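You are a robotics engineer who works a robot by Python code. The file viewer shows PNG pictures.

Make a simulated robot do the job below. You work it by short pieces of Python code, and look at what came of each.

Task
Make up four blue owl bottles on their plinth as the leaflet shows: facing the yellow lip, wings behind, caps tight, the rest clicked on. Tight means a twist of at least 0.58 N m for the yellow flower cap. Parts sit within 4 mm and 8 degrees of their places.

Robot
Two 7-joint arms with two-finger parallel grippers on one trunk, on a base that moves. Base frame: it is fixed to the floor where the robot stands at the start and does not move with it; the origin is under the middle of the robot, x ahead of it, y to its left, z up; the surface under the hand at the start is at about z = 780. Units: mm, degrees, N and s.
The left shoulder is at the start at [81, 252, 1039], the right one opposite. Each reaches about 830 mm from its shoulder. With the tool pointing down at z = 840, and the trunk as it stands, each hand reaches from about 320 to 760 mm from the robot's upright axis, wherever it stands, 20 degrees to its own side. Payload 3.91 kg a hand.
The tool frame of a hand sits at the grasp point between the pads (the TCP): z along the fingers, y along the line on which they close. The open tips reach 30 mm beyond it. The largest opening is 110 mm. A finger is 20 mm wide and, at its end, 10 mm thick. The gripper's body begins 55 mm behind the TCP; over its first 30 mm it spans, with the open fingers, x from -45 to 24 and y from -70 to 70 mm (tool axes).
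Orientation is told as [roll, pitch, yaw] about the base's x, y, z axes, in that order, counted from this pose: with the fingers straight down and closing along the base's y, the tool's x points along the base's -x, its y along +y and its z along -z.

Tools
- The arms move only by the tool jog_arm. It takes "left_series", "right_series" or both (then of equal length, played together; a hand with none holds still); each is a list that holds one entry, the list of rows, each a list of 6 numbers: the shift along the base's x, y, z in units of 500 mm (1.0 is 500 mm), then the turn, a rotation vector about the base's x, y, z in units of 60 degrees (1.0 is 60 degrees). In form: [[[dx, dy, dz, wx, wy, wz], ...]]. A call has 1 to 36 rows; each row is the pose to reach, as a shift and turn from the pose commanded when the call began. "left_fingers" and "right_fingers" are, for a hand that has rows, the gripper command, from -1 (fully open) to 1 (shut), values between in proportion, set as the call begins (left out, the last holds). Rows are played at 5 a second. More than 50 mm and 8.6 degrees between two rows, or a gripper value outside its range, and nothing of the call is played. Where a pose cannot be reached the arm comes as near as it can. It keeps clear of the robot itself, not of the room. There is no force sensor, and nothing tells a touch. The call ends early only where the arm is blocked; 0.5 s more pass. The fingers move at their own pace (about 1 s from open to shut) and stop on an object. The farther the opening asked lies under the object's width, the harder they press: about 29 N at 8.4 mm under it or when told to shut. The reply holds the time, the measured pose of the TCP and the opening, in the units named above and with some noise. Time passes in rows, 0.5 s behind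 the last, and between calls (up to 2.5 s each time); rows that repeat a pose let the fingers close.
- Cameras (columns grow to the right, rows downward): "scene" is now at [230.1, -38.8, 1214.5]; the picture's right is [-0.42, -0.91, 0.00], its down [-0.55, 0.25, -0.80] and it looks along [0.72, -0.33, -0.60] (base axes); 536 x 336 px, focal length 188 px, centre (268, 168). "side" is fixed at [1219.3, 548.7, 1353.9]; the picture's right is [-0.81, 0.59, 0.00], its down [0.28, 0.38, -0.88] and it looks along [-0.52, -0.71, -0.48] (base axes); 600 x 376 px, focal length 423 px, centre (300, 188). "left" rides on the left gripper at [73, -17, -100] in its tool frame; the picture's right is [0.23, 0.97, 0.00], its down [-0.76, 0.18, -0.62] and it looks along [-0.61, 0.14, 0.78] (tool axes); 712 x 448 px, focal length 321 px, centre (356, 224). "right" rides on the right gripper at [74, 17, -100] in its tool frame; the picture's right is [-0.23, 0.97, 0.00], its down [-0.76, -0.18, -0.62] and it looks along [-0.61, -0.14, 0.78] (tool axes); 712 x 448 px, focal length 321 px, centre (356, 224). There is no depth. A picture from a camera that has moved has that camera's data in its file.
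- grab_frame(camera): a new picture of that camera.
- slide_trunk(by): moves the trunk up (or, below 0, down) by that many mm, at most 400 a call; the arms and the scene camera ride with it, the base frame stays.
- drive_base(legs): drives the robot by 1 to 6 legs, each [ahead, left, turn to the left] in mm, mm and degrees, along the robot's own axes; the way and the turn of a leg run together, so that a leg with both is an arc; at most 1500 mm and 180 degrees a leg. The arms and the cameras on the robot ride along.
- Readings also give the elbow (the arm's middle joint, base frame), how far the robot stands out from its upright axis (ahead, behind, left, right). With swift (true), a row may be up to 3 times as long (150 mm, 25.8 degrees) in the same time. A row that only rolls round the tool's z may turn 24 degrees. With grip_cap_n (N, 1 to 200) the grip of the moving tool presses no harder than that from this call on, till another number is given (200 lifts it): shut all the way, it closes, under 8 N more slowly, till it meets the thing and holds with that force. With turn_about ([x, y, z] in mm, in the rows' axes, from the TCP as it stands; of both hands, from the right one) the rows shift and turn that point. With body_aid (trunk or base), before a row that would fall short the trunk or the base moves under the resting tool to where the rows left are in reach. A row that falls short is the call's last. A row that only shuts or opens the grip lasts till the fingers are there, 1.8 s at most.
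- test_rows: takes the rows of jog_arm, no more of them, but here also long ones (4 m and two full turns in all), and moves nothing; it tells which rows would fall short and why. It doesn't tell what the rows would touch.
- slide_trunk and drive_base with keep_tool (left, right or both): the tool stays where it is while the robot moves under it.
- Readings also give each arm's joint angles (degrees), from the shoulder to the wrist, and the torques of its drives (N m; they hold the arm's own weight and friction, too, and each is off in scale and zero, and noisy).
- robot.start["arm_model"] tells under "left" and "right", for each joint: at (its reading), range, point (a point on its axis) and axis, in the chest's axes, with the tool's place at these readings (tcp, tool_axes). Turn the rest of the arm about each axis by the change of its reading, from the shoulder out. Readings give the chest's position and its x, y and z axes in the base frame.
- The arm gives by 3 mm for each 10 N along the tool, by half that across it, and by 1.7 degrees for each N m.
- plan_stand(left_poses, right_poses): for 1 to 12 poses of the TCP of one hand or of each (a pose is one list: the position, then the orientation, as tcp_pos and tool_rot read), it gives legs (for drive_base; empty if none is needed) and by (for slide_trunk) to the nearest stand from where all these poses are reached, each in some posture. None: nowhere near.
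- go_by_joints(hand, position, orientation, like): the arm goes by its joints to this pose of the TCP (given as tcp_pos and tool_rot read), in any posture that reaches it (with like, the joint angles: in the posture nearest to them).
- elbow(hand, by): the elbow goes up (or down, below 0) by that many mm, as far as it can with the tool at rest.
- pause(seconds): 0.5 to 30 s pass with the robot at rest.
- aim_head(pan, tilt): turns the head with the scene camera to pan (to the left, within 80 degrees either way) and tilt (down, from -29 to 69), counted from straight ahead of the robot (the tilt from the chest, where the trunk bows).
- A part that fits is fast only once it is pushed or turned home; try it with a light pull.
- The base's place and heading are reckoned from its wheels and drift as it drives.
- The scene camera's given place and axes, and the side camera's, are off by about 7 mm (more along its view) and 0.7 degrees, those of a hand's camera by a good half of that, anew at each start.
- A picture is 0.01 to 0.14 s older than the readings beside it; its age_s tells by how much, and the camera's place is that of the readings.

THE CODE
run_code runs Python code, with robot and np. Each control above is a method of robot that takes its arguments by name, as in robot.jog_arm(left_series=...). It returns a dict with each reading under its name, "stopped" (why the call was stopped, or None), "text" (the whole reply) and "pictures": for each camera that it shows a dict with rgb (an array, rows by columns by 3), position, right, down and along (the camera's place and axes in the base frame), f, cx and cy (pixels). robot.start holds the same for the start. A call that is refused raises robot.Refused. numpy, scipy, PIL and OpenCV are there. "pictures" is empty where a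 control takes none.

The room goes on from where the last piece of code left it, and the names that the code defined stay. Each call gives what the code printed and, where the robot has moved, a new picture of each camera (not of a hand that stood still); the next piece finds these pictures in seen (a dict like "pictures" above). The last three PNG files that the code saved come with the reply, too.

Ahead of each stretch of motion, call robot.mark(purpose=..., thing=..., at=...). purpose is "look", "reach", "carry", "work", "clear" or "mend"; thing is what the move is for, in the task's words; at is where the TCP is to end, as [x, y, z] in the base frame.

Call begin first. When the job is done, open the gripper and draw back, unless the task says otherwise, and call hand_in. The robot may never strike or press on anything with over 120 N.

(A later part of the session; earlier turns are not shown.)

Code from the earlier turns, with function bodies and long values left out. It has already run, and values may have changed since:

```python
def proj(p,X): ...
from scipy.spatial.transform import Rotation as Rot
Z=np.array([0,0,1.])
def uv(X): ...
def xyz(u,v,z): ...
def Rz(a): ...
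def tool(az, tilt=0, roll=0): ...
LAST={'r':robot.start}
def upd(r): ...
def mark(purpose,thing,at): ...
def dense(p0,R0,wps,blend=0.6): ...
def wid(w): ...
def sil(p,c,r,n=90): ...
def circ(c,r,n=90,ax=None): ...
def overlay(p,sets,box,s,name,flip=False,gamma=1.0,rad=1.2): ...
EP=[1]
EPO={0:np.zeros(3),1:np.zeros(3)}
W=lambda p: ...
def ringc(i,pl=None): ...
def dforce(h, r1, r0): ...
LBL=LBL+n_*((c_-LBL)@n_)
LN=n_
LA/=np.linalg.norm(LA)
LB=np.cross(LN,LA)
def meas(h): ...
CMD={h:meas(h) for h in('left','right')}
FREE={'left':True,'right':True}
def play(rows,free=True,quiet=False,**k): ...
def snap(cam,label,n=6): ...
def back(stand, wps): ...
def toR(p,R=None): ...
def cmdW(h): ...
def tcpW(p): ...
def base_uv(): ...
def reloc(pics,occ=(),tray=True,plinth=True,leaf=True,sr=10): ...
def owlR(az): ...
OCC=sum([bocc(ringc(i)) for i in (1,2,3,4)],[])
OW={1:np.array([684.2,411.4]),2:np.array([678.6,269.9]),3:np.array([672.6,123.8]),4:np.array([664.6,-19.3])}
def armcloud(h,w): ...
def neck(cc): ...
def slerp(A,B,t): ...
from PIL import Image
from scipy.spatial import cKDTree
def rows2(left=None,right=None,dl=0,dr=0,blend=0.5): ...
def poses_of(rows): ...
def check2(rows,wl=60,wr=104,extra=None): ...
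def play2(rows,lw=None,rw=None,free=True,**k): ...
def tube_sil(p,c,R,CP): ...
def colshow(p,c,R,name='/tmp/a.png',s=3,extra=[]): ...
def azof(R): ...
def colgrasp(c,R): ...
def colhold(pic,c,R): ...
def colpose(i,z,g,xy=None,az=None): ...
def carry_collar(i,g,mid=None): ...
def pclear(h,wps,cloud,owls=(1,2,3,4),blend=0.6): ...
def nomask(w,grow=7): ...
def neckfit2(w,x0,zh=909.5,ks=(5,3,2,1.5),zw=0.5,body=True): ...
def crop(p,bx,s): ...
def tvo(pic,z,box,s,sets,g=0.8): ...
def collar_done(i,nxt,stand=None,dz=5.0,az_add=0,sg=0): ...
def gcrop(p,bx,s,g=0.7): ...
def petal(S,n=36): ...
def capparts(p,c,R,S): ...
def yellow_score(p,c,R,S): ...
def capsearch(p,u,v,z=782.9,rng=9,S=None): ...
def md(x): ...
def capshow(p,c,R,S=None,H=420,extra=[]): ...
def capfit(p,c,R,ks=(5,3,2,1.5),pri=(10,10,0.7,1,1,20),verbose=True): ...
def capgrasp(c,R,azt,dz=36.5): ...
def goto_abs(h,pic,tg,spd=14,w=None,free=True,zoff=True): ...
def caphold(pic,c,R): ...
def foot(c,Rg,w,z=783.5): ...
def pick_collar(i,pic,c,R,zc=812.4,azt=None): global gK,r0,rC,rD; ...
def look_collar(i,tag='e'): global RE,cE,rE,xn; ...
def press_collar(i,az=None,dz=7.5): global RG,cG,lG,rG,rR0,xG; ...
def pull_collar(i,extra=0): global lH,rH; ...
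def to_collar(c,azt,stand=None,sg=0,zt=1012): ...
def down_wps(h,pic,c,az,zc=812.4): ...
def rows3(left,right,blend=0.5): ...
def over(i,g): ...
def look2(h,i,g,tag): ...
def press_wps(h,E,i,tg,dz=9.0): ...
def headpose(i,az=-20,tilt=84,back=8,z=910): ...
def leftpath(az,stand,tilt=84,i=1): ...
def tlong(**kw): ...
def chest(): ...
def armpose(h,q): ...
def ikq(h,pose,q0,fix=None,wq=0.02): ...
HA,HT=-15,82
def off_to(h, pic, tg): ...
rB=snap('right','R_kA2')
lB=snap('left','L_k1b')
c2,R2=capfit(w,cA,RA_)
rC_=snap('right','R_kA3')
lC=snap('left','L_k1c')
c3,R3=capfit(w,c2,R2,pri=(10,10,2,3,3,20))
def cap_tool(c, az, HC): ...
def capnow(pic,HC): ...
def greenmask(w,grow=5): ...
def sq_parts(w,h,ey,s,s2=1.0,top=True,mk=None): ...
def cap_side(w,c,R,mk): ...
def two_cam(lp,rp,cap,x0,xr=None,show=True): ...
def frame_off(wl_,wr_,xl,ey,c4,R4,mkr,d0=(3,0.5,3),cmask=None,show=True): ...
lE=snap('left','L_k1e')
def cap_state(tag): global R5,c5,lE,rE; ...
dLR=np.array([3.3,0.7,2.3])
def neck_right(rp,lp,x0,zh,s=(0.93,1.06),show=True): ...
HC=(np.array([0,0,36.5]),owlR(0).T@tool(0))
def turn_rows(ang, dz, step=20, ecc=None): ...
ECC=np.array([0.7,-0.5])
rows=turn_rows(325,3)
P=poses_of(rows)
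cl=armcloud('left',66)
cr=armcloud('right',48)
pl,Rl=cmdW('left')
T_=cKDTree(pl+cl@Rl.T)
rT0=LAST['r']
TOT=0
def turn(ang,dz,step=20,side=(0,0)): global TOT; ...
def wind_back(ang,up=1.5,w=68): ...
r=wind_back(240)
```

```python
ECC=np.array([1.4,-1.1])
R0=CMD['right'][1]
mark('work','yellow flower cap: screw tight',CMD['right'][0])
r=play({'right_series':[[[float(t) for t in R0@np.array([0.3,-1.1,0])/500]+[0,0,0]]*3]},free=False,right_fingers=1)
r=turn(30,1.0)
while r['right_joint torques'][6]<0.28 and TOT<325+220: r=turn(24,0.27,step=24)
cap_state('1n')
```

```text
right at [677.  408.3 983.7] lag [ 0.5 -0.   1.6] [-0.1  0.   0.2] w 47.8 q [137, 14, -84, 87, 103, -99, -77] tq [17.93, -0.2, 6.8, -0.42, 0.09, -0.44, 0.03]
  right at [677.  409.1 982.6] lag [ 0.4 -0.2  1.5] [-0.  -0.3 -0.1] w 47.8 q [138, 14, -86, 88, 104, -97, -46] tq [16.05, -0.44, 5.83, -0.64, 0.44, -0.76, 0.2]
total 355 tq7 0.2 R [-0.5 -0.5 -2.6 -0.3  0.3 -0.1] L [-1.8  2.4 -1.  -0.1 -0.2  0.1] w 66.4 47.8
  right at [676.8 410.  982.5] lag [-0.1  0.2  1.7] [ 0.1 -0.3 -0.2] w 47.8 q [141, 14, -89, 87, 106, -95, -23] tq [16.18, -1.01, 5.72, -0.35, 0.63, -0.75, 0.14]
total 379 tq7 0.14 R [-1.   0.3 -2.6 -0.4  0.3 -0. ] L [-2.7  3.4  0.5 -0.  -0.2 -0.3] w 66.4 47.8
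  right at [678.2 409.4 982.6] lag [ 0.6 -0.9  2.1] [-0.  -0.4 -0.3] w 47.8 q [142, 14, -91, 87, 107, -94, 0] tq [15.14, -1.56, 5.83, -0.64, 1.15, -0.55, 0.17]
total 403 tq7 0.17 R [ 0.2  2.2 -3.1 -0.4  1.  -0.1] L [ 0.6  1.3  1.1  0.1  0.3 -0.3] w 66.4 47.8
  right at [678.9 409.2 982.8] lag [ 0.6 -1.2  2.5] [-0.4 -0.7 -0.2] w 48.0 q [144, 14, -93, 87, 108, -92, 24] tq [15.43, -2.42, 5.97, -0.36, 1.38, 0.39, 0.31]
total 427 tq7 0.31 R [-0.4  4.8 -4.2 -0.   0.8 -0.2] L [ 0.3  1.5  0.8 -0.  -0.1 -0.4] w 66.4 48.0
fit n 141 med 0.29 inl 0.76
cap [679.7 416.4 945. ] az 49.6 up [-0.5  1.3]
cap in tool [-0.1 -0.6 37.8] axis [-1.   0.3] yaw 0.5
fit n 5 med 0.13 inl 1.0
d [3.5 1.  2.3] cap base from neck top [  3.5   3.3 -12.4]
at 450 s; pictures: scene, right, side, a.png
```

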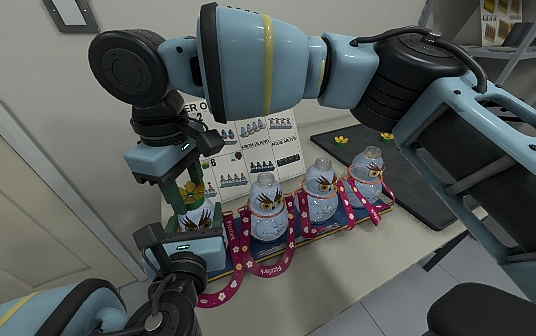

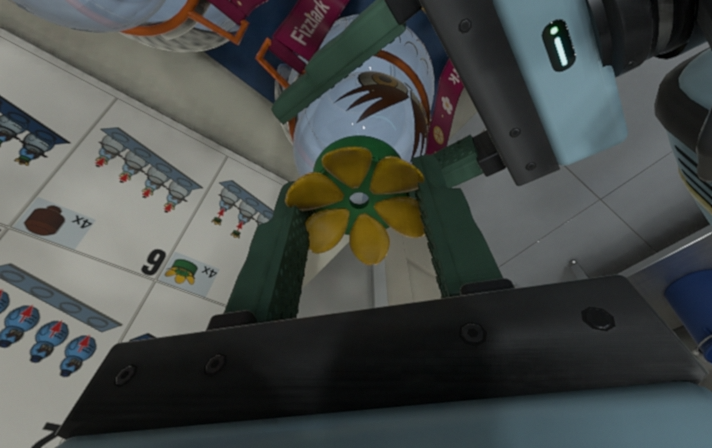

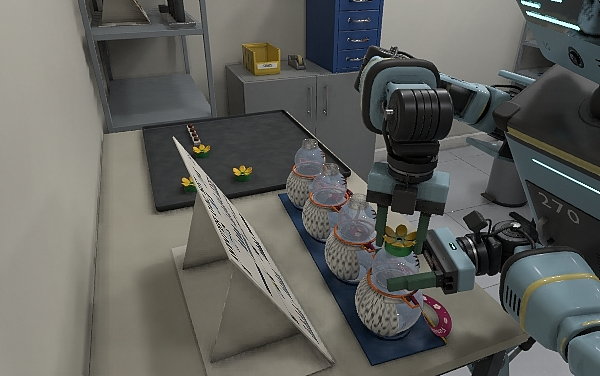

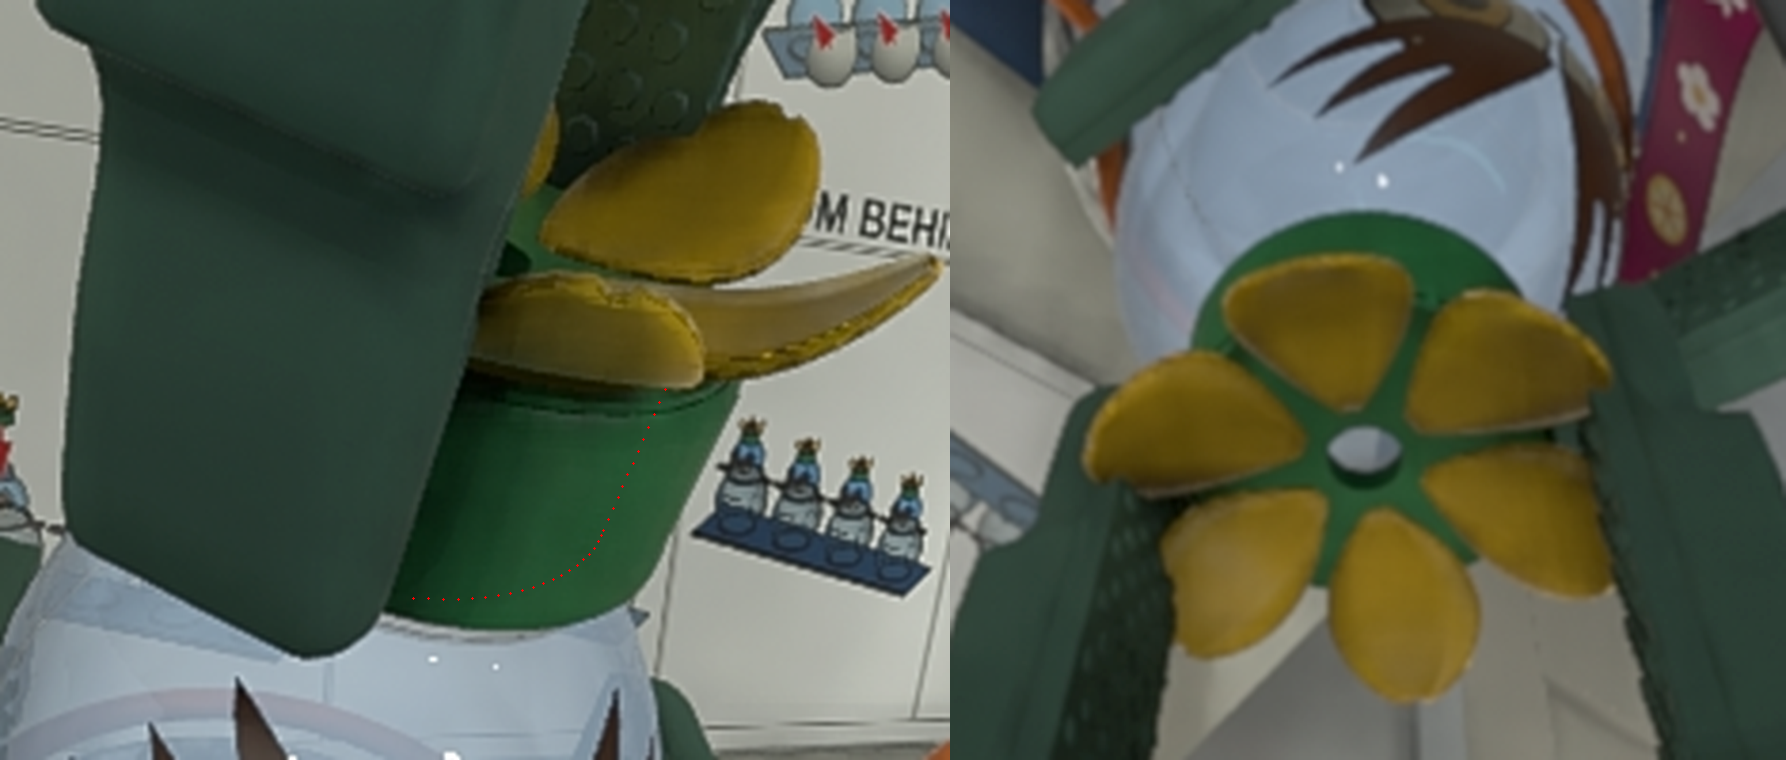

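```python
lRef=lE
r=turn(10,0.1)
n=0
while r['right_joint torques'][6]<0.8 and n<3: r=turn(8,0.05); n+=1
rE=snap('right','R_k1o'); lE=snap('left','L_k1o')
w=W(rE); c5,R5=capfit(w,*capnow(rE,HC),pri=(3,3,2,4,4,10)); caphold(rE,c5,R5)
Image.fromarray(np.hstack([gcrop(p,(240,100,480,310),3.8,0.9) for p in (lRef,lE)])).save('/tmp/a.png')
```

```text
right at [678.6 409.3 982.5] lag [-0.  -1.1  2.3] [-0.6 -0.5  0.4] w 48.0 q [144, 13, -94, 87, 109, -92, 33] tq [15.4, -2.37, 5.9, -0.64, 1.35, 0.54, 0.46]
total 437 tq7 0.46 R [ 0.3  5.4 -4.4 -0.   0.9 -0.4] L [-0.3 -0.2  0.  -0.1 -0.2 -0.1] w 66.4 48.0
  right at [679.1 409.  982. ] lag [ 0.2 -1.3  1.8] [-0.4 -0.3  0.5] w 48.0 q [144, 13, -94, 87, 109, -92, 41] tq [15.1, -1.02, 6.54, -1.44, 1.1, 0.68, 0.62]
total 445 tq7 0.62 R [ 1.9  3.9 -3.7  0.4  0.9 -0.5] L [ 1.  -1.2  0.8  0.2  0.1  0.3] w 66.4 48.0
  right at [678.5 408.9 982.4] lag [-0.5 -1.3  2.3] [-0.4 -0.2  1.3] w 48.1 q [146, 13, -96, 87, 111, -91, 48] tq [16.54, -1.22, 6.43, -1.61, 0.92, 0.71, 0.98]
total 453 tq7 0.98 R [ 1.4  4.9 -2.4  0.1  0.6 -0.9] L [ 0.6 -1.3  0.3 -0.  -0.3  0.4] w 66.4 48.1
fit n 141 med 0.33 inl 0.76
cap [679.5 415.7 944.5] az 25.8 up [-0.4  1.2]
cap in tool [-0.6 -0.9 37.9] axis [-0.3  0.8] yaw -0.2
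at 451 s; pictures: scene, right, side, a.png
```

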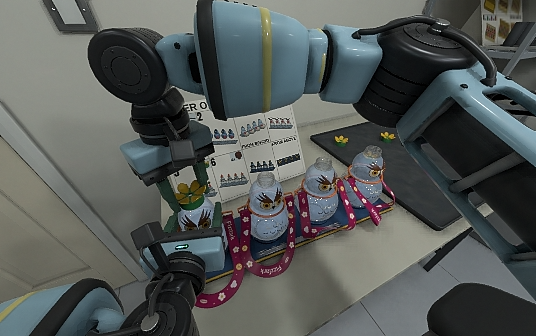

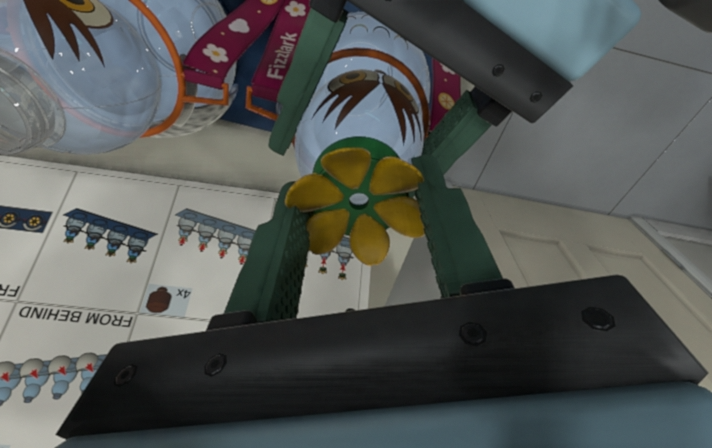

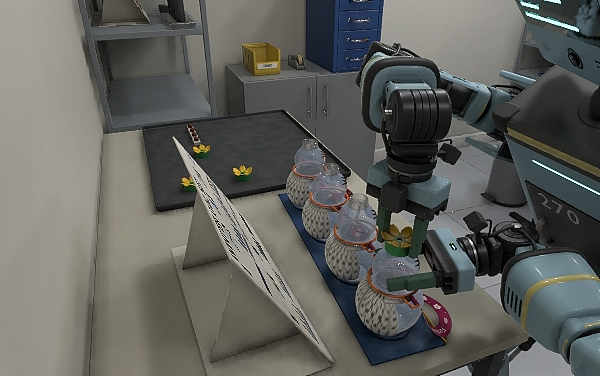

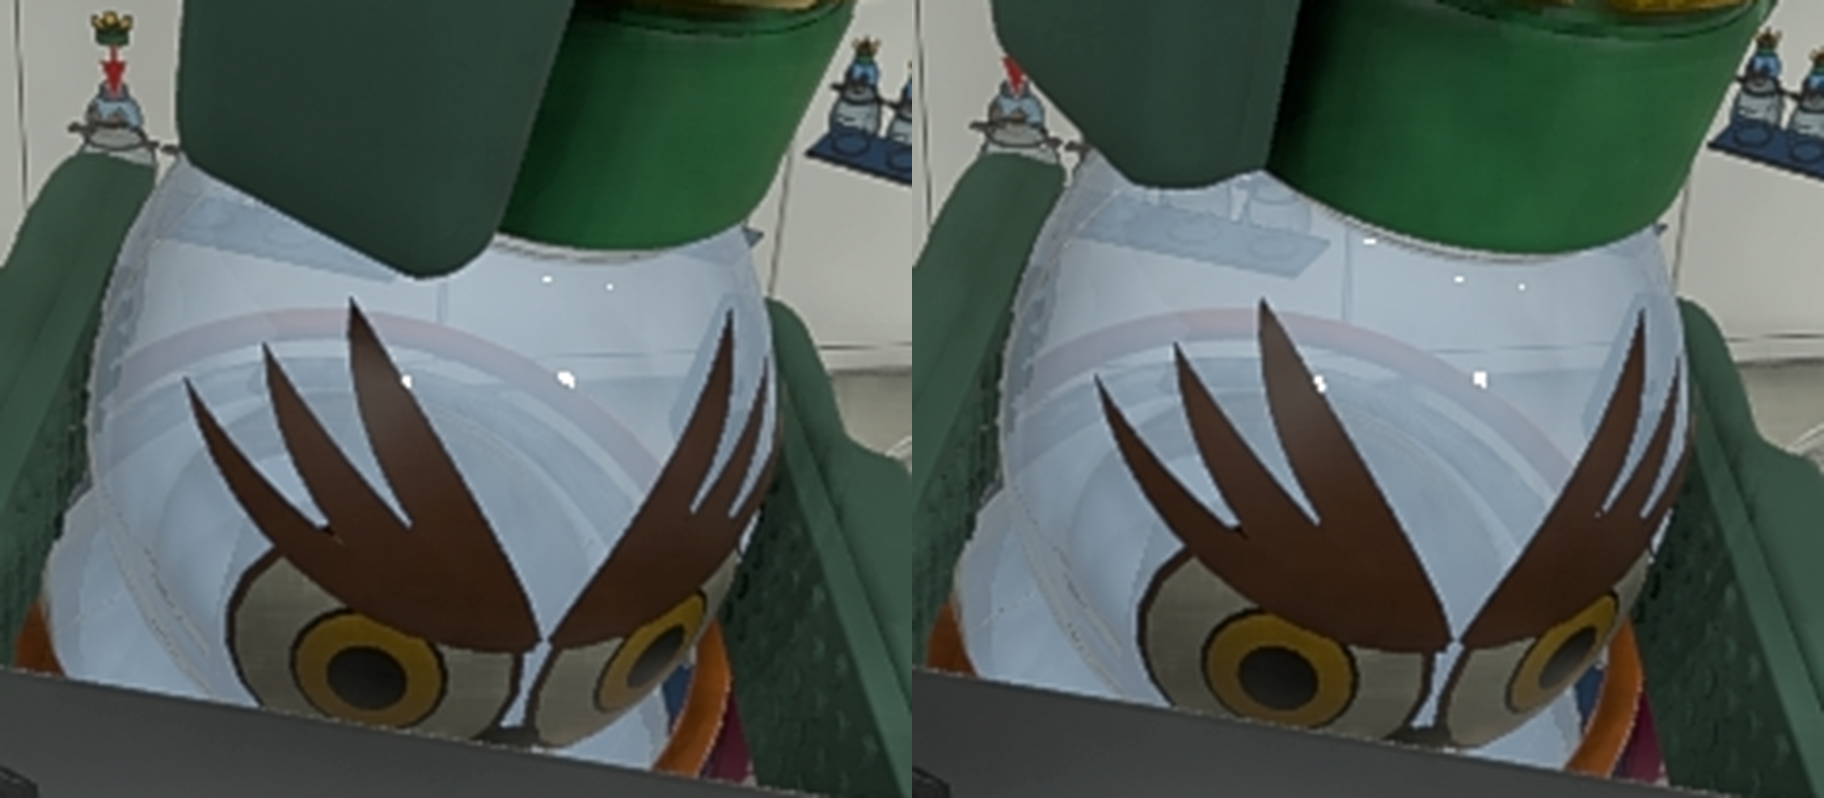

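```python
CAPS={'B':(795,-217,18),'C':(943,-204,18.3),'D':(884,-418,22.8)}
qL=np.array(LAST['r']['left_joint angles']); qR=np.array(LAST['r']['right_joint angles']); print(qL,qR,base_uv(),LAST['r']['chest position'])
def ikS(h,stand,pose,q0,fix=None):
    q,e=ikq(h,back(stand,[pose])[0],q0,fix); return '%s %.1f'%(np.round(q).astype(int).tolist(),e)
for su,dv,hd in ((185,10,20),(200,0,25),(215,-20,25),(215,0,30)):
    print('--',su,dv,hd)
    for i,k in ((2,'B'),(3,'C'),(4,'D')):
        st=(su,OW[i][1]+dv,hd); ph,Rh=headpose(i,HA,HT,8)
        print(i,'L',ikS('left',st,(ph,Rh),qL,(2,-90)),'pre',ikS('left',st,(ph-Rh[:,2]*38+Z*90,Rh),qL,(2,-90)))
        print('  R owl',ikS('right',st,(xyz(*OW[i],1020),tool(220)),np.r_[qR[:6],-140]),'cap',ikS('right',st,(xyz(*CAPS[k][:2],819),tool(138)),[110,60,-90,60,95,-90,-100]))
```

```text
[110.1  20.  -97.8 127.7  -9.5 -91.7 -87.9] [145.5  13.3 -95.6  86.7 110.7 -91.   47.6] (array([168. , 424.8]), np.float64(0.5611930334424382)) [341.0, 341.2, 1047.6]
-- 185 10 20
2 L [99, 1, -90, 115, -13, -79, -102] 0.0 pre [123, 0, -90, 125, 7, -90, -91] 0.0
  R owl [153, 42, -95, 109, 115, -96, -132] 0.0 cap [114, 91, -86, 78, 91, -85, -130] 0.0
3 L [99, 1, -90, 115, -13, -79, -102] 0.0 pre [123, 0, -90, 126, 7, -90, -91] 0.0
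  R owl [153, 42, -95, 110, 115, -96, -131] 0.0 cap [120, 55, -88, 48, 89, -87, -126] 0.0
4 L [98, 1, -90, 117, -14, -80, -103] 0.0 pre [122, 0, -90, 127, 7, -92, -90] 0.0
  R owl [153, 42, -95, 112, 116, -96, -130] 0.0 cap [118, 72, -86, 65, 89, -87, -125] 0.0
-- 200 0 25
2 L [97, -2, -90, 115, -13, -76, -104] 0.0 pre [122, -2, -90, 125, 7, -87, -91] 0.0
  R owl [154, 47, -95, 116, 116, -97, -126] 0.0 cap [114, 101, -87, 86, 93, -83, -129] 0.0
3 L [97, -2, -90, 115, -13, -77, -104] 0.0 pre [122, -2, -90, 126, 7, -88, -91] 0.0
  R owl [155, 47, -95, 116, 117, -97, -125] 0.0 cap [118, 68, -87, 62, 89, -87, -119] 0.0
4 L [96, -2, -90, 117, -14, -78, -105] 0.0 pre [122, -2, -90, 127, 7, -90, -91] 0.0
  R owl [155, 47, -95, 118, 117, -96, -124] 0.0 cap [115, 83, -85, 75, 90, -86, -121] 0.0
-- 215 -20 25
2 L [97, 2, -90, 120, -13, -77, -105] 0.0 pre [122, 1, -90, 130, 7, -89, -91] 0.0
  R owl [155, 44, -95, 116, 117, -95, -123] 0.0 cap [114, 104, -87, 92, 92, -83, -124] 0.0
3 L [96, 2, -90, 120, -13, -78, -105] 0.0 pre [122, 1, -90, 131, 7, -90, -91] 0.0
  R owl [155, 44, -95, 117, 118, -95, -122] 0.0 cap [118, 70, -86, 70, 89, -87, -114] 0.0
4 L [95, 2, -90, 122, -14, -79, -106] 0.0 pre [122, 1, -90, 132, 7, -91, -91] 0.0
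  R owl [155, 44, -95, 118, 118, -95, -121] 0.0 cap [115, 85, -85, 82, 90, -86, -116] 0.0
-- 215 0 30
2 L [95, -6, -90, 114, -13, -74, -107] 0.0 pre [122, -6, -90, 124, 7, -86, -92] 0.0
  R owl [156, 55, -95, 123, 118, -98, -121] 0.0 cap [114, 112, -90, 90, 94, -81, -130] 0.0
3 L [94, -6, -90, 114, -13, -74, -107] 0.0 pre [122, -6, -90, 125, 7, -86, -91] 0.0
  R owl [157, 55, -95, 123, 118, -98, -120] 0.0 cap [116, 80, -85, 72, 90, -87, -116] 0.0
4 L [93, -6, -90, 116, -14, -76, -108] 0.0 pre [122, -6, -90, 126, 7, -88, -91] 0.0
  R owl [157, 54, -94, 124, 119, -98, -118] 0.0 cap [114, 94, -86, 82, 92, -84, -121] 0.0
at 451 s; pictures: none, as the robot has not moved
```

```python
print(OCC if len(str(OCC))<600 else len(OCC))
def drive_to(u,v,hd):
    x,y,h=LAST['r']['robot x, y, heading']; w=toR(xyz(u,v,0)); th=hd-base_uv()[1]
    d=Rz(-h-th/2)@(w-np.array([x,y,0.])); k=np.sinc(np.radians(th)/2/np.pi)
    r=upd(robot.drive_base(legs=[[float(d[0]/k),float(d[1]/k),float(th)]])); EP[0]+=1; EPO[EP[0]]=EPO[EP[0]-1].copy()
    for k in CMD: CMD[k]=meas(k); FREE[k]=True
    print('base',base_uv(),'stopped',r['stopped']); assert not r['stopped']
    return r
def stand_of(i): return (180,uv(ringc(i))[1]+5,20)
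def leave_plan2(st,nxt,azt=138):
    pl,Rl=cmdW('left'); pr,Rr=cmdW('right')
    wl=[(pl-Rl[:,2]*10+Z*35,Rl,18),(pl-Rl[:,2]*38+Z*95,Rl,25)]
    c=xyz(nxt[0],nxt[1],783); g=capgrasp(c,owlR(nxt[2]),azt); e=back(st,[(g[0]+Z*75,g[1])])[0]
    up=np.r_[pr[:2],1030]; mid=up+(e[0]-up)*0.62; mid[2]=1045
    wr=[(up,Rr,20),(up+(e[0]-up)*np.array([.2,.2,0])+Z*15,slerp(Rr,e[1],0.2)),(mid,slerp(Rr,e[1],0.65)),(e[0]+Z*40+(up-e[0])*0.06,slerp(Rr,e[1],0.95)),(e[0],e[1],25)]
    return wl,wr
def owlgap(h,wps,w,extra=None,step=15):
    A=dense(*cmdW(h),wps,0.5)[::step]; cl=armcloud(h,w); cl=cl if extra is None else np.vstack([cl,extra]); out=[]
    for a in A:
        X=a[:3]+cl@Rot.from_quat(a[3:]).as_matrix().T; d=[]
        for i in OW:
            Y=X-xyz(*OW[i],0); rr=np.hypot(Y[:,0],Y[:,1]); zz=Y[:,2]
            cyl=lambda r,z0,z1:np.hypot(np.maximum(rr-r,0),np.maximum(np.maximum(z0-zz,zz-z1),0))
            d.append(min(cyl(30,962,CAPZ.get(i,963)).min(),cyl(22,940,962).min(),(np.hypot(rr,zz-909)-37.5).min(),cyl(70,780,888).min()))
        out.append(int(min(d)))
    print(h,'to owls',out)
CAPZ={1:976}
st=stand_of(2); wl,wr=leave_plan2(st,CAPS['B']); print(uv(wr[-1][0]),azof(wr[-1][1])-180)
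rows=rows2(wl,wr,dl=2); check2(rows,92,68); owlgap('left',wl,92); owlgap('right',wr,68)
```

```text
[(array([770.1, 207.9, 833. ]), 57), (array([770.1, 207.9, 909. ]), 39), (array([725.1,  71.6, 833. ]), 57), (array([725.1,  71.6, 909. ]), 39), (array([680.1, -64.8, 833. ]), 57), (array([680.1, -64.8, 909. ]), 39), (array([ 635.1, -201.2,  833. ]), 57), (array([ 635.1, -201.2,  909. ]), 39)]
[ 584.7 -242.5  894.5] 118.56119303344241
22 rows; hand-hand [25, 36, 41, 46, 48, 38, 56, 100, 147, 191, 231, 274, 316, 352, 386, 422, 452, 483, 505, 518, 529, 531]
every row is in reach
left to owls [0, 0, 1, 8, 14, 16, 15, 17, 25, 27]
right to owls [0, 0, 0, 0, 13, 23, 28, 34, 49, 51, 52, 57, 52, 52, 52, 52, 56, 50, 41, 28, 15, 34, 58, 67, 81, 96, 105, 113, 117, 118]
at 451 s; pictures: scene, side
```

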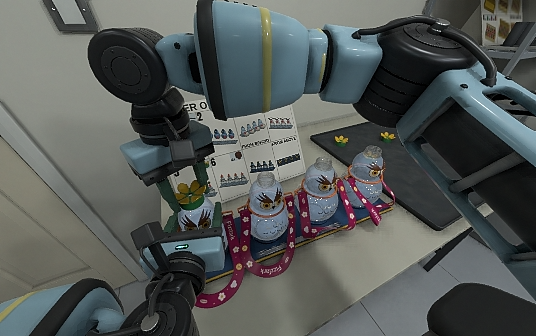

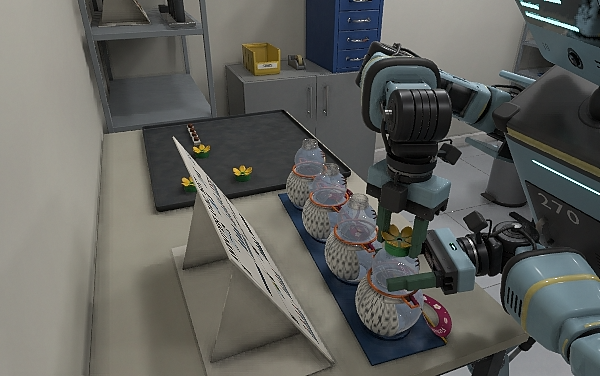

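```python
def leave_plan2(st,nxt,azt=138,zl=75):
    pl,Rl=cmdW('left'); pr,Rr=cmdW('right')
    wl=[(pl-Rl[:,2]*10+Z*35,Rl,18),(pl-Rl[:,2]*38+Z*95,Rl,25)]
    c=xyz(nxt[0],nxt[1],783); g=capgrasp(c,owlR(nxt[2]),azt); e=back(st,[(g[0]+Z*zl,g[1])])[0]
    up=np.r_[pr[:2],1030]; mid=up+(e[0]-up)*0.76; mid[2]=1040
    wr=[(up,Rr,20),(up+(e[0]-up)*np.array([.2,.2,0])+Z*15,slerp(Rr,e[1],0.2)),(mid,slerp(Rr,e[1],0.72)),(e[0]+Z*40+(up-e[0])*0.03,slerp(Rr,e[1],0.95)),(e[0],e[1],25)]
    return wl,wr
wl,wr=leave_plan2(st,CAPS['B']); owlgap('right',wr,68)
rows=rows2(wl,wr,dl=2,dr=0)
for k in rows: rows[k][0]=[[0.]*6]+rows[k][0]
check2(rows,92,68)
mark('clear','owl bottle 1 and its cap: let go',toR(wr[-1][0]))
r=play2(rows,lw=92,rw=68)
lF=snap('left','L_k1p'); rF=snap('right','R_k1p')
```

```text
right to owls [0, 0, 0, 0, 13, 23, 28, 34, 48, 51, 52, 56, 50, 50, 49, 50, 52, 48, 47, 47, 47, 53, 69, 84, 90, 103, 114, 118, 119, 118]
23 rows; hand-hand [24, 26, 36, 41, 46, 48, 38, 57, 100, 147, 190, 232, 274, 317, 362, 402, 434, 464, 489, 512, 524, 530, 531]
every row is in reach
  left at [ 634.4  418.7 1009.6] lag [-1.1  0.6 -0.4] [-0.2  0.2 -0.2] w 92.7 q [118, 18, -86, 137, 5, -104, -93] tq [13.09, -1.94, 7.06, 1.11, -0.97, 0.01, 0.08]
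  right at [ 582.2 -251.9  892.6] lag [ 0.2 -2.2 -1.9] [0.2 0.2 0. ] w 67.8 q [144, 89, -102, 77, 89, -98, -130] tq [7.42, -7.34, 6.82, 1.67, -0.04, -0.42, 0.1]
at 457 s; pictures: scene, right, left, side
```

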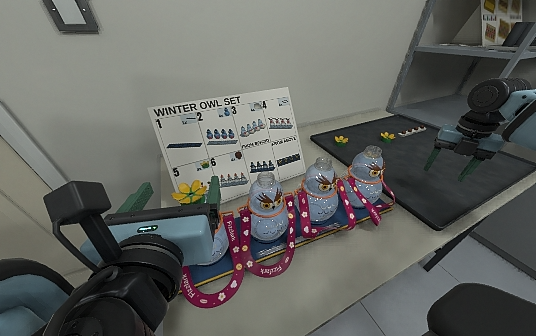

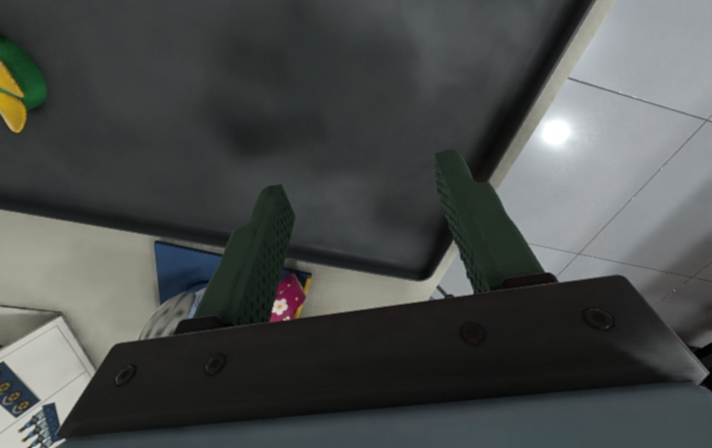

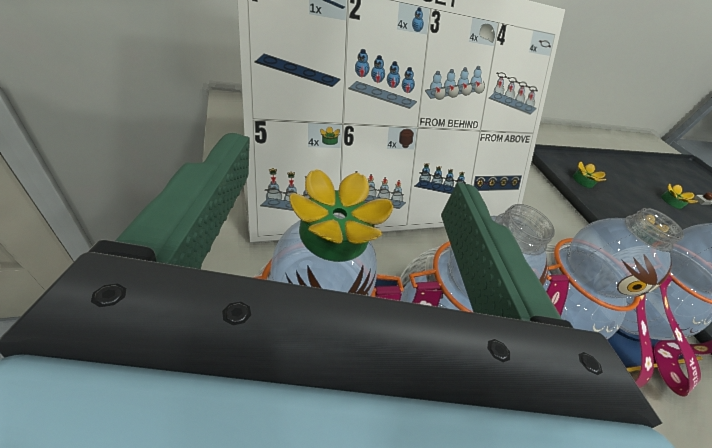

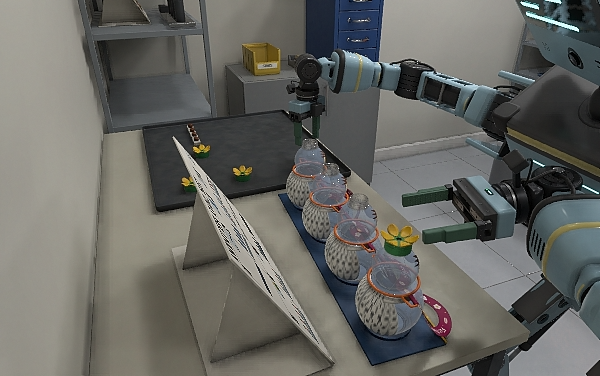

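```python
mark('reach','yellow flower cap for owl bottle 2',toR(xyz(795,-217,894)))
r=drive_to(*st)
sA=snap('scene','S_kB1'); lA=snap('left','L_kB1'); rA=snap('right','R_kB1')
cams=reloc([sA,lA],occ=OCC,tray=False,sr=16)
print(uv(cmdW('left')[0]),uv(cmdW('right')[0]))
w=W(rA); b=capsearch(w,*CAPS['B'][:2]); cB,RB_=capfit(w,xyz(b[1],b[2],782.9),owlR(b[3]))
Image.fromarray(capshow(w,cB,RB_)).save('/tmp/a.png')
```

```text
base (array([179.9, 279.6]), np.float64(19.461193033442438)) stopped None
   S_kB1 pts 85 0.28 edges 29 0.95 shift [-0.2  0.7  0.6] [0.21, -0.18, -0.21]
   L_kB1 pts 90 0.47 edges 0  shift [ 0.2 -0.7 -0.9] [0.19, -0.22, 0.24]
epoch 14 [6.22, 8.12, 1.1] base (array([176.2, 275.7]), np.float64(20.295243979826722))
[ 613.6  433.7 1009.1] [ 794.6 -212.1  894.1]
fit n 246 med 0.21 inl 0.93
cap [ 791.  -216.2  783.2] az 18.0 up [ 0.1 -0.2]
at 459 s; pictures: scene, right, left, side, a.png
```

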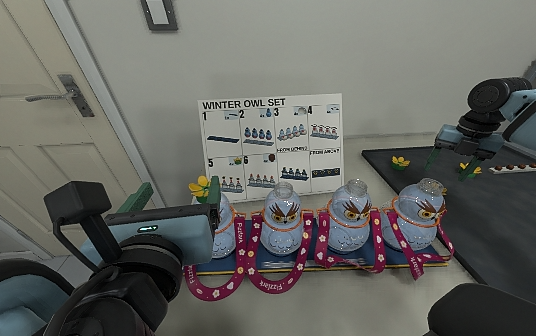

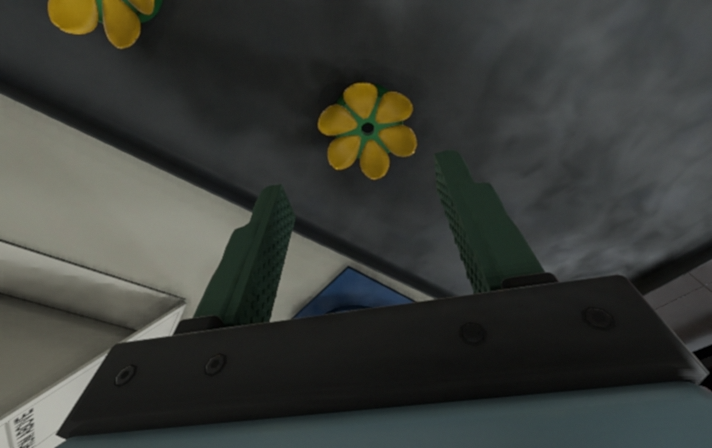

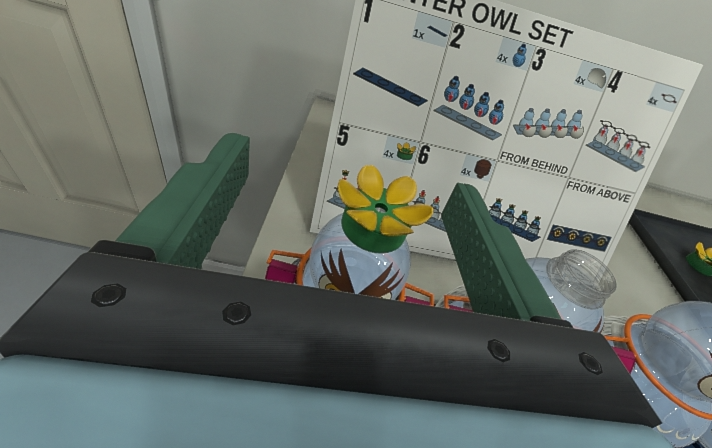

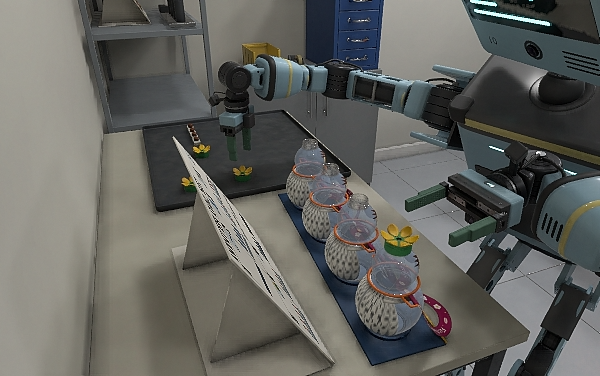

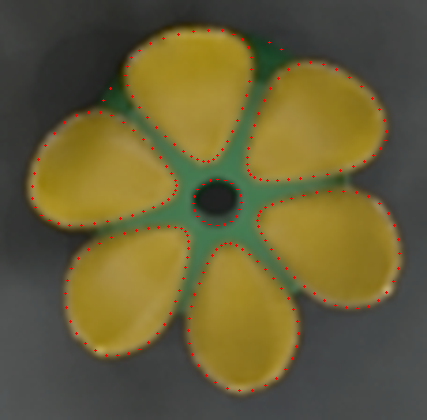

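```python
w=W(lA); x=neckfit2(w,OW[2],909,zw=20); print(x)
h=xyz(*x); q=proj(w,(h+Z*30)[None])[0]; overlay(w,neck(h)+[sil(w,h,37.6)],(int(q[0]-80),int(q[1]-70),int(q[0]+80),int(q[1]+70)),5,'/tmp/a.png',False,gamma=0.9,rad=1)
def approach2(i,ow,cap,azt=138):
    ph,Rh=off_to('left',lA,(xyz(*ow,909)-tool(HA,HT,180)[:,2]*8,tool(HA,HT,180)))
    pl,Rl=cmdW('left'); pre=ph-Rh[:,2]*45+Z*92
    wl=[(pre,Rh,35),(ph-Rh[:,2]*10+Z*38,Rh,22),(ph,Rh,12)]
    gp,gR=off_to('right',rA,capgrasp(*cap,azt))
    wr=[(gp+Z*32,gR,12),(gp,gR,9)]
    return wl,wr
wl,wr=approach2(2,x[:2],(cB,RB_)); rows=rows3(wl,wr); check2(rows,92,68); owlgap('left',wl,92,step=10)
```

```text
fit n 96 med 0.82 inl 0.43
[676.1 268.3 909. ]
13 rows; hand-hand [526, 500, 466, 432, 401, 383, 377, 371, 368, 367, 366, 366, 366]
every row is in reach
left to owls [22, 22, 24, 31, 25, 19, 18, 18, 20, 30, 32, 32, 26, 18, 14, 14, 14, 14, 12, 9, 8, 2, 0, 0, 0, 0]
at 459 s; pictures: scene, side, a.png
```

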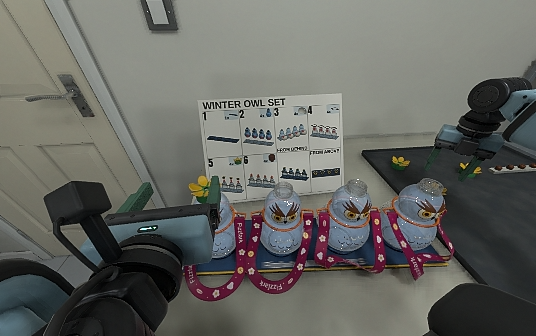

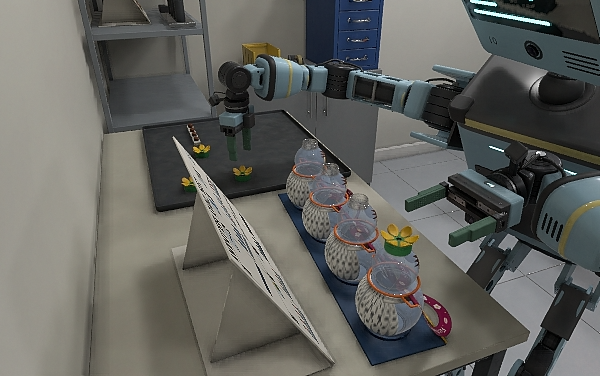

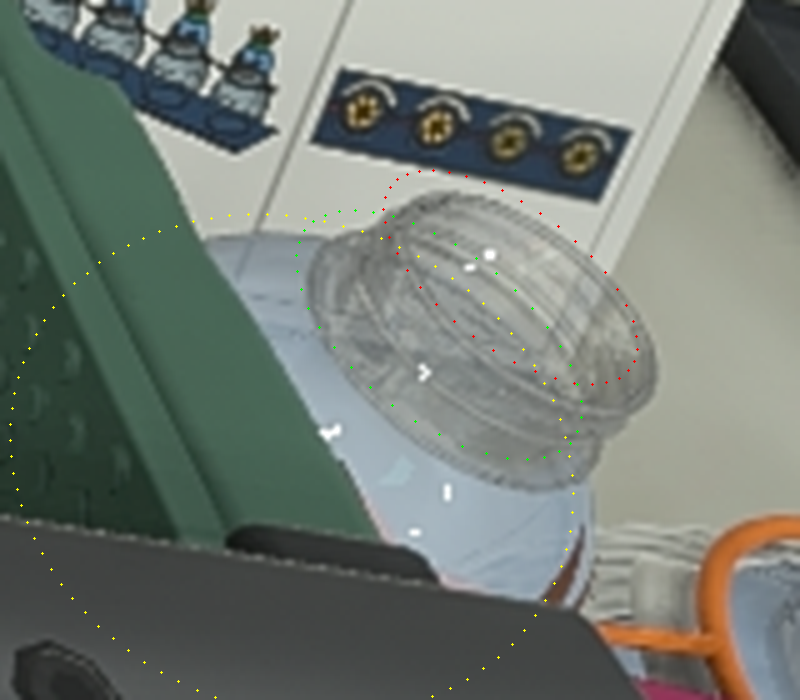

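```python
import io,contextlib
def neck_multi(w,x0,zh=909,zw=20,rng=(-4,0,4)):
    res=[]
    for du in rng:
        for dv in rng:
            s=io.StringIO()
            with contextlib.redirect_stdout(s): x=neckfit2(w,(x0[0]+du,x0[1]+dv),zh,zw=zw)
            t=s.getvalue().split(); res.append((float(t[-1])*int(t[2]),x))
    res.sort(key=lambda a:-a[0]); print([(round(a),np.round(b,1).tolist()) for a,b in res[:3]]); x=res[0][1]
    h=xyz(*x); q=proj(w,(h+Z*30)[None])[0]; overlay(w,neck(h)+[sil(w,h,37.6)],(int(q[0]-80),int(max(q[1]-70,0)),int(q[0]+80),int(q[1]+70)),5,'/tmp/a.png',False,gamma=0.9,rad=1)
    return x
x=neck_multi(w,(673,271))
```

```text
[(95, [668.3, 272.3, 912.7]), (73, [672.7, 266.9, 909.0]), (73, [672.7, 266.9, 909.0])]
at 459 s; pictures: a.png
```

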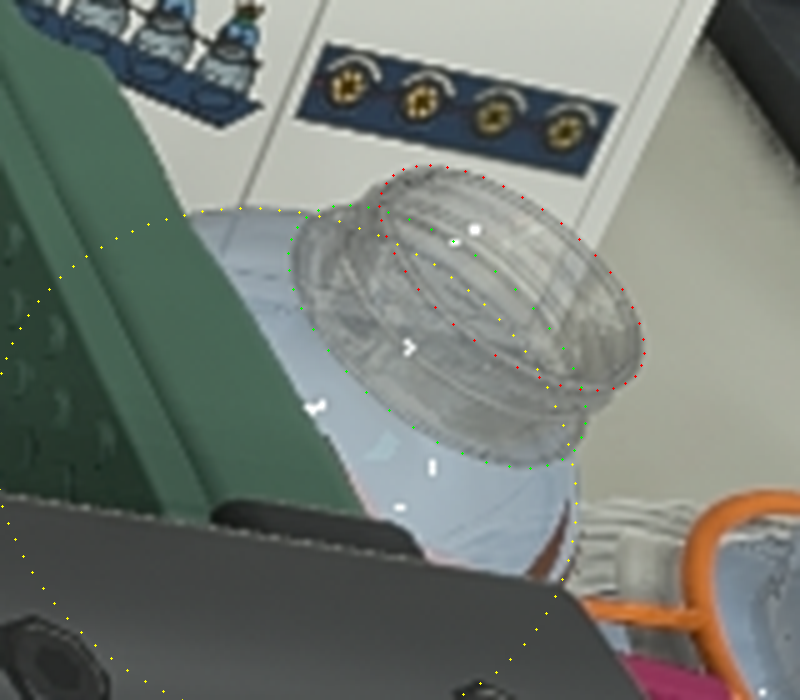

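```python
def head_in_left(pic,x0):
    wl_=W(pic); x=neck_multi(wl_,x0,909,zw=1.5,rng=(-3,0,3)); p,Rt=tcpW(pic); a=Rt.T@(xyz(*x)-p); print('head',np.round(x,1),'in left tool',np.round(a,1)); return x,a
def go_grasp(i,ow,cap,azt=138):
    global rB,lB,c2,R2,xh,ah,ac
    wl,wr=approach2(i,ow,cap,azt); rows=rows3(wl,wr)
    mark('reach','owl bottle %d (head) and yellow flower cap'%i,toR(wr[-1][0]))
    r=play2(rows,lw=92,rw=69)
    rB=snap('right','R_k%db'%i); lB=snap('left','L_k%db'%i)
    c2,R2=capfit(W(rB),*cap); caphold(rB,c2,R2); p,Rt=tcpW(rB); ac=Rt.T@(c2-p)
    xh,ah=head_in_left(lB,ow)
go_grasp(2,(672,269),(cB,RB_))
```

```text
left at [668.1 258.4 909.6] lag [ 0.6 -1.9 -0.5] [0.1 0.1 0.1] w 92.7 q [110, 0, -98, 114, -8, -79, -89] tq [12.72, -2.2, 8.11, 2.4, -0.87, -0.17, 0.01]
  right at [ 785.  -230.8  820.7] lag [ 0.1 -1.5  1. ] [0.2 0.2 0.2] w 69.0 q [135, 90, -106, 78, 91, -86, -130] tq [6.31, -4.86, 6.9, 0.94, 0.01, -0.34, 0.02]
fit n 185 med 0.28 inl 0.85
cap [ 790.5 -217.1  783.1] az 17.7 up [-0.2 -0.3]
cap in tool [-0.5  0.2 37.4] axis [-0.1  0.4] yaw 0.5
[(102, [673.1, 267.7, 909.1]), (100, [673.6, 267.4, 908.9]), (100, [671.0, 268.4, 909.4])]
head [673.1 267.7 909.1] in left tool [ 0.5 -0.3  8.5]
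at 462 s; pictures: scene, right, left, side, a.png
```

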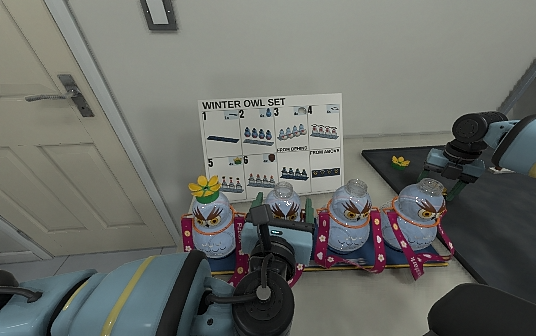

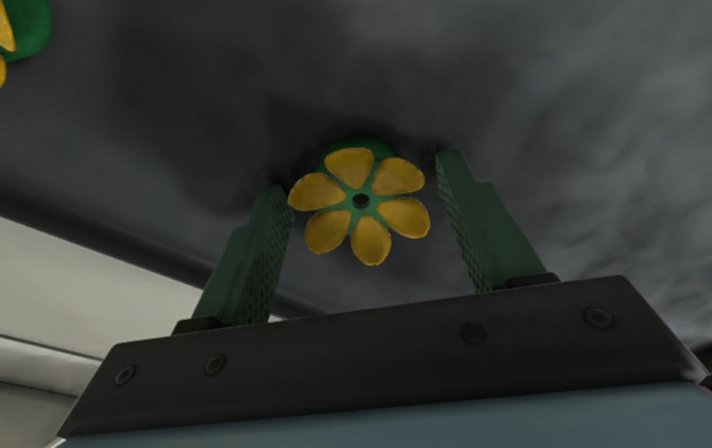

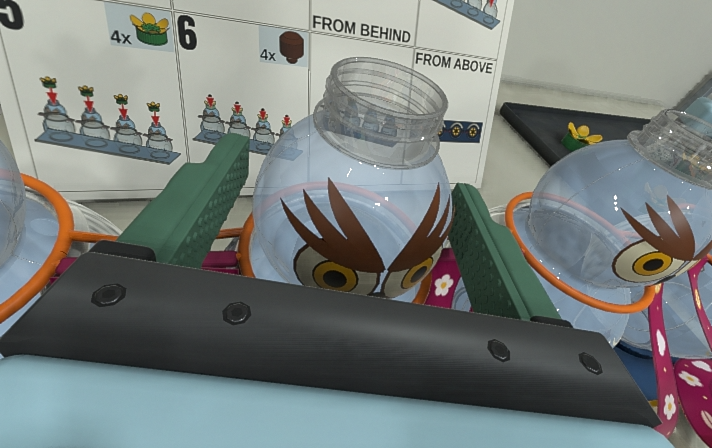

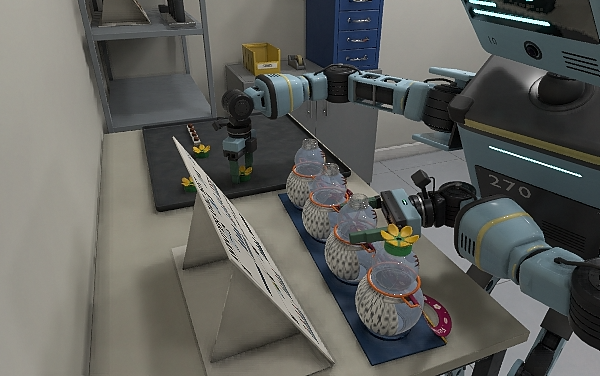

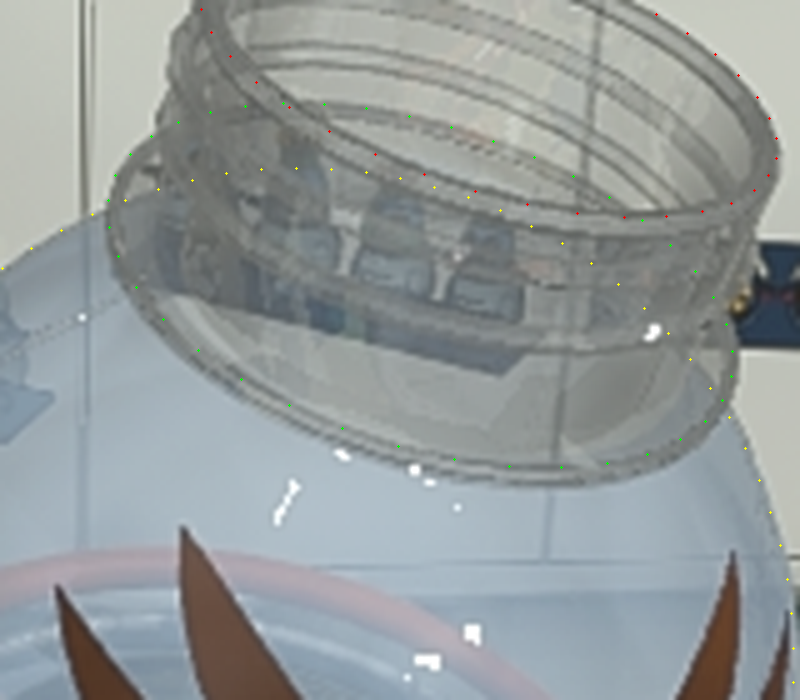

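```python
def close_both(i):
    global HC,rC_,lC,c3,R3
    dl=CMD['left'][1]@np.array([ah[0]*0.5,ah[1]+0.3,0]); dr=CMD['right'][1]@np.array([ac[0]+0.3,ac[1]+0.3,ac[2]-36.5])
    mark('reach','owl bottle %d (head) and yellow flower cap: grip'%i,CMD['right'][0])
    rows={'left_series':[[list(map(float,dl/500))+[0,0,0]]*3],'right_series':[[list(map(float,dr/500))+[0,0,0]]*3]}
    r=play(rows,free=False,left_fingers=wid(72),right_fingers=1)
    rC_=snap('right','R_k%dc'%i); lC=snap('left','L_k%dc'%i)
    c3,R3=capfit(W(rC_),c2,R2,pri=(10,10,2,3,3,20)); HC=caphold(rC_,c3,R3)
def carry_plan(nk,az=238,hov=6):
    pR_,RR_=cmdW('right'); tp,tR=cap_tool(nk+Z*hov,az,HC); a0=azof(RR_)-180
    a0=a0%360; P=lambda f,z:np.r_[(pR_+(tp-pR_)*f)[:2],z]; A=lambda f:tool(a0+(az-a0)*f)
    return [(pR_+Z*40,RR_,20),(P(0.08,945),A(0.15)),(P(0.3,1035),A(0.4)),(P(0.8,1050),A(0.82)),(tp+Z*28,A(0.98)),(tp,tR,12)]
close_both(2)
OW[2]=xh[:2].copy()
wr=carry_plan(xyz(*(xh-dLR))+Z*50.2); rows=rows2(None,wr); check2(rows,72,48); owlgap('right',wr,48,circ([0,0,36.5],22,20))
A=dense(*cmdW('right'),wr,0.5)[::15]; cl=armcloud('right',48); m=[]
for a in A:
    Y=a[:3]+cl@Rot.from_quat(a[3:]).as_matrix().T-LBL; k=(Y@LA>-30)&(Y@LA<450)&(Y@LB<330); m.append(int((Y[k]@LN).min()) if k.any() else 999)
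print('leaflet',m)
```

```text
left at [667.7 259.1 909.8] lag [-0.1 -0.5 -0.4] [0.1 0.1 0.2] w 72.8 q [110, 0, -98, 113, -8, -79, -90] tq [13.5, -2.6, 7.87, 1.79, -1.0, -0.13, 0.0]
  right at [ 784.2 -231.4  819.1] lag [-0.2 -1.4 -0.1] [0.  0.  0.1] w 47.8 q [135, 90, -106, 78, 91, -85, -130] tq [6.51, -5.08, 7.04, 0.45, 0.09, -0.36, 0.06]
fit n 151 med 0.24 inl 0.88
cap [ 790.6 -218.   782.8] az 17.4 up [-0.9 -0.4]
cap in tool [ 0.  -0.4 36.3] axis [-0.5  1. ] yaw 0.7
20 rows; hand-hand [376, 379, 381, 370, 352, 329, 306, 289, 259, 221, 184, 149, 122, 105, 89, 55, 39, 38, 37, 35]
every row is in reach
right to owls [116, 116, 116, 116, 117, 116, 117, 104, 92, 86, 78, 64, 53, 47, 48, 57, 46, 46, 48, 48, 44, 35, 27, 19, 10, 2, 0]
leaflet [999, 999, 999, 999, 999, 999, 999, 999, 999, 999, 999, 999, 209, 188, 177, 179, 184, 190, 197, 204, 205, 205, 204, 201, 196, 192, 191]
at 463 s; pictures: scene, right, left, side
```

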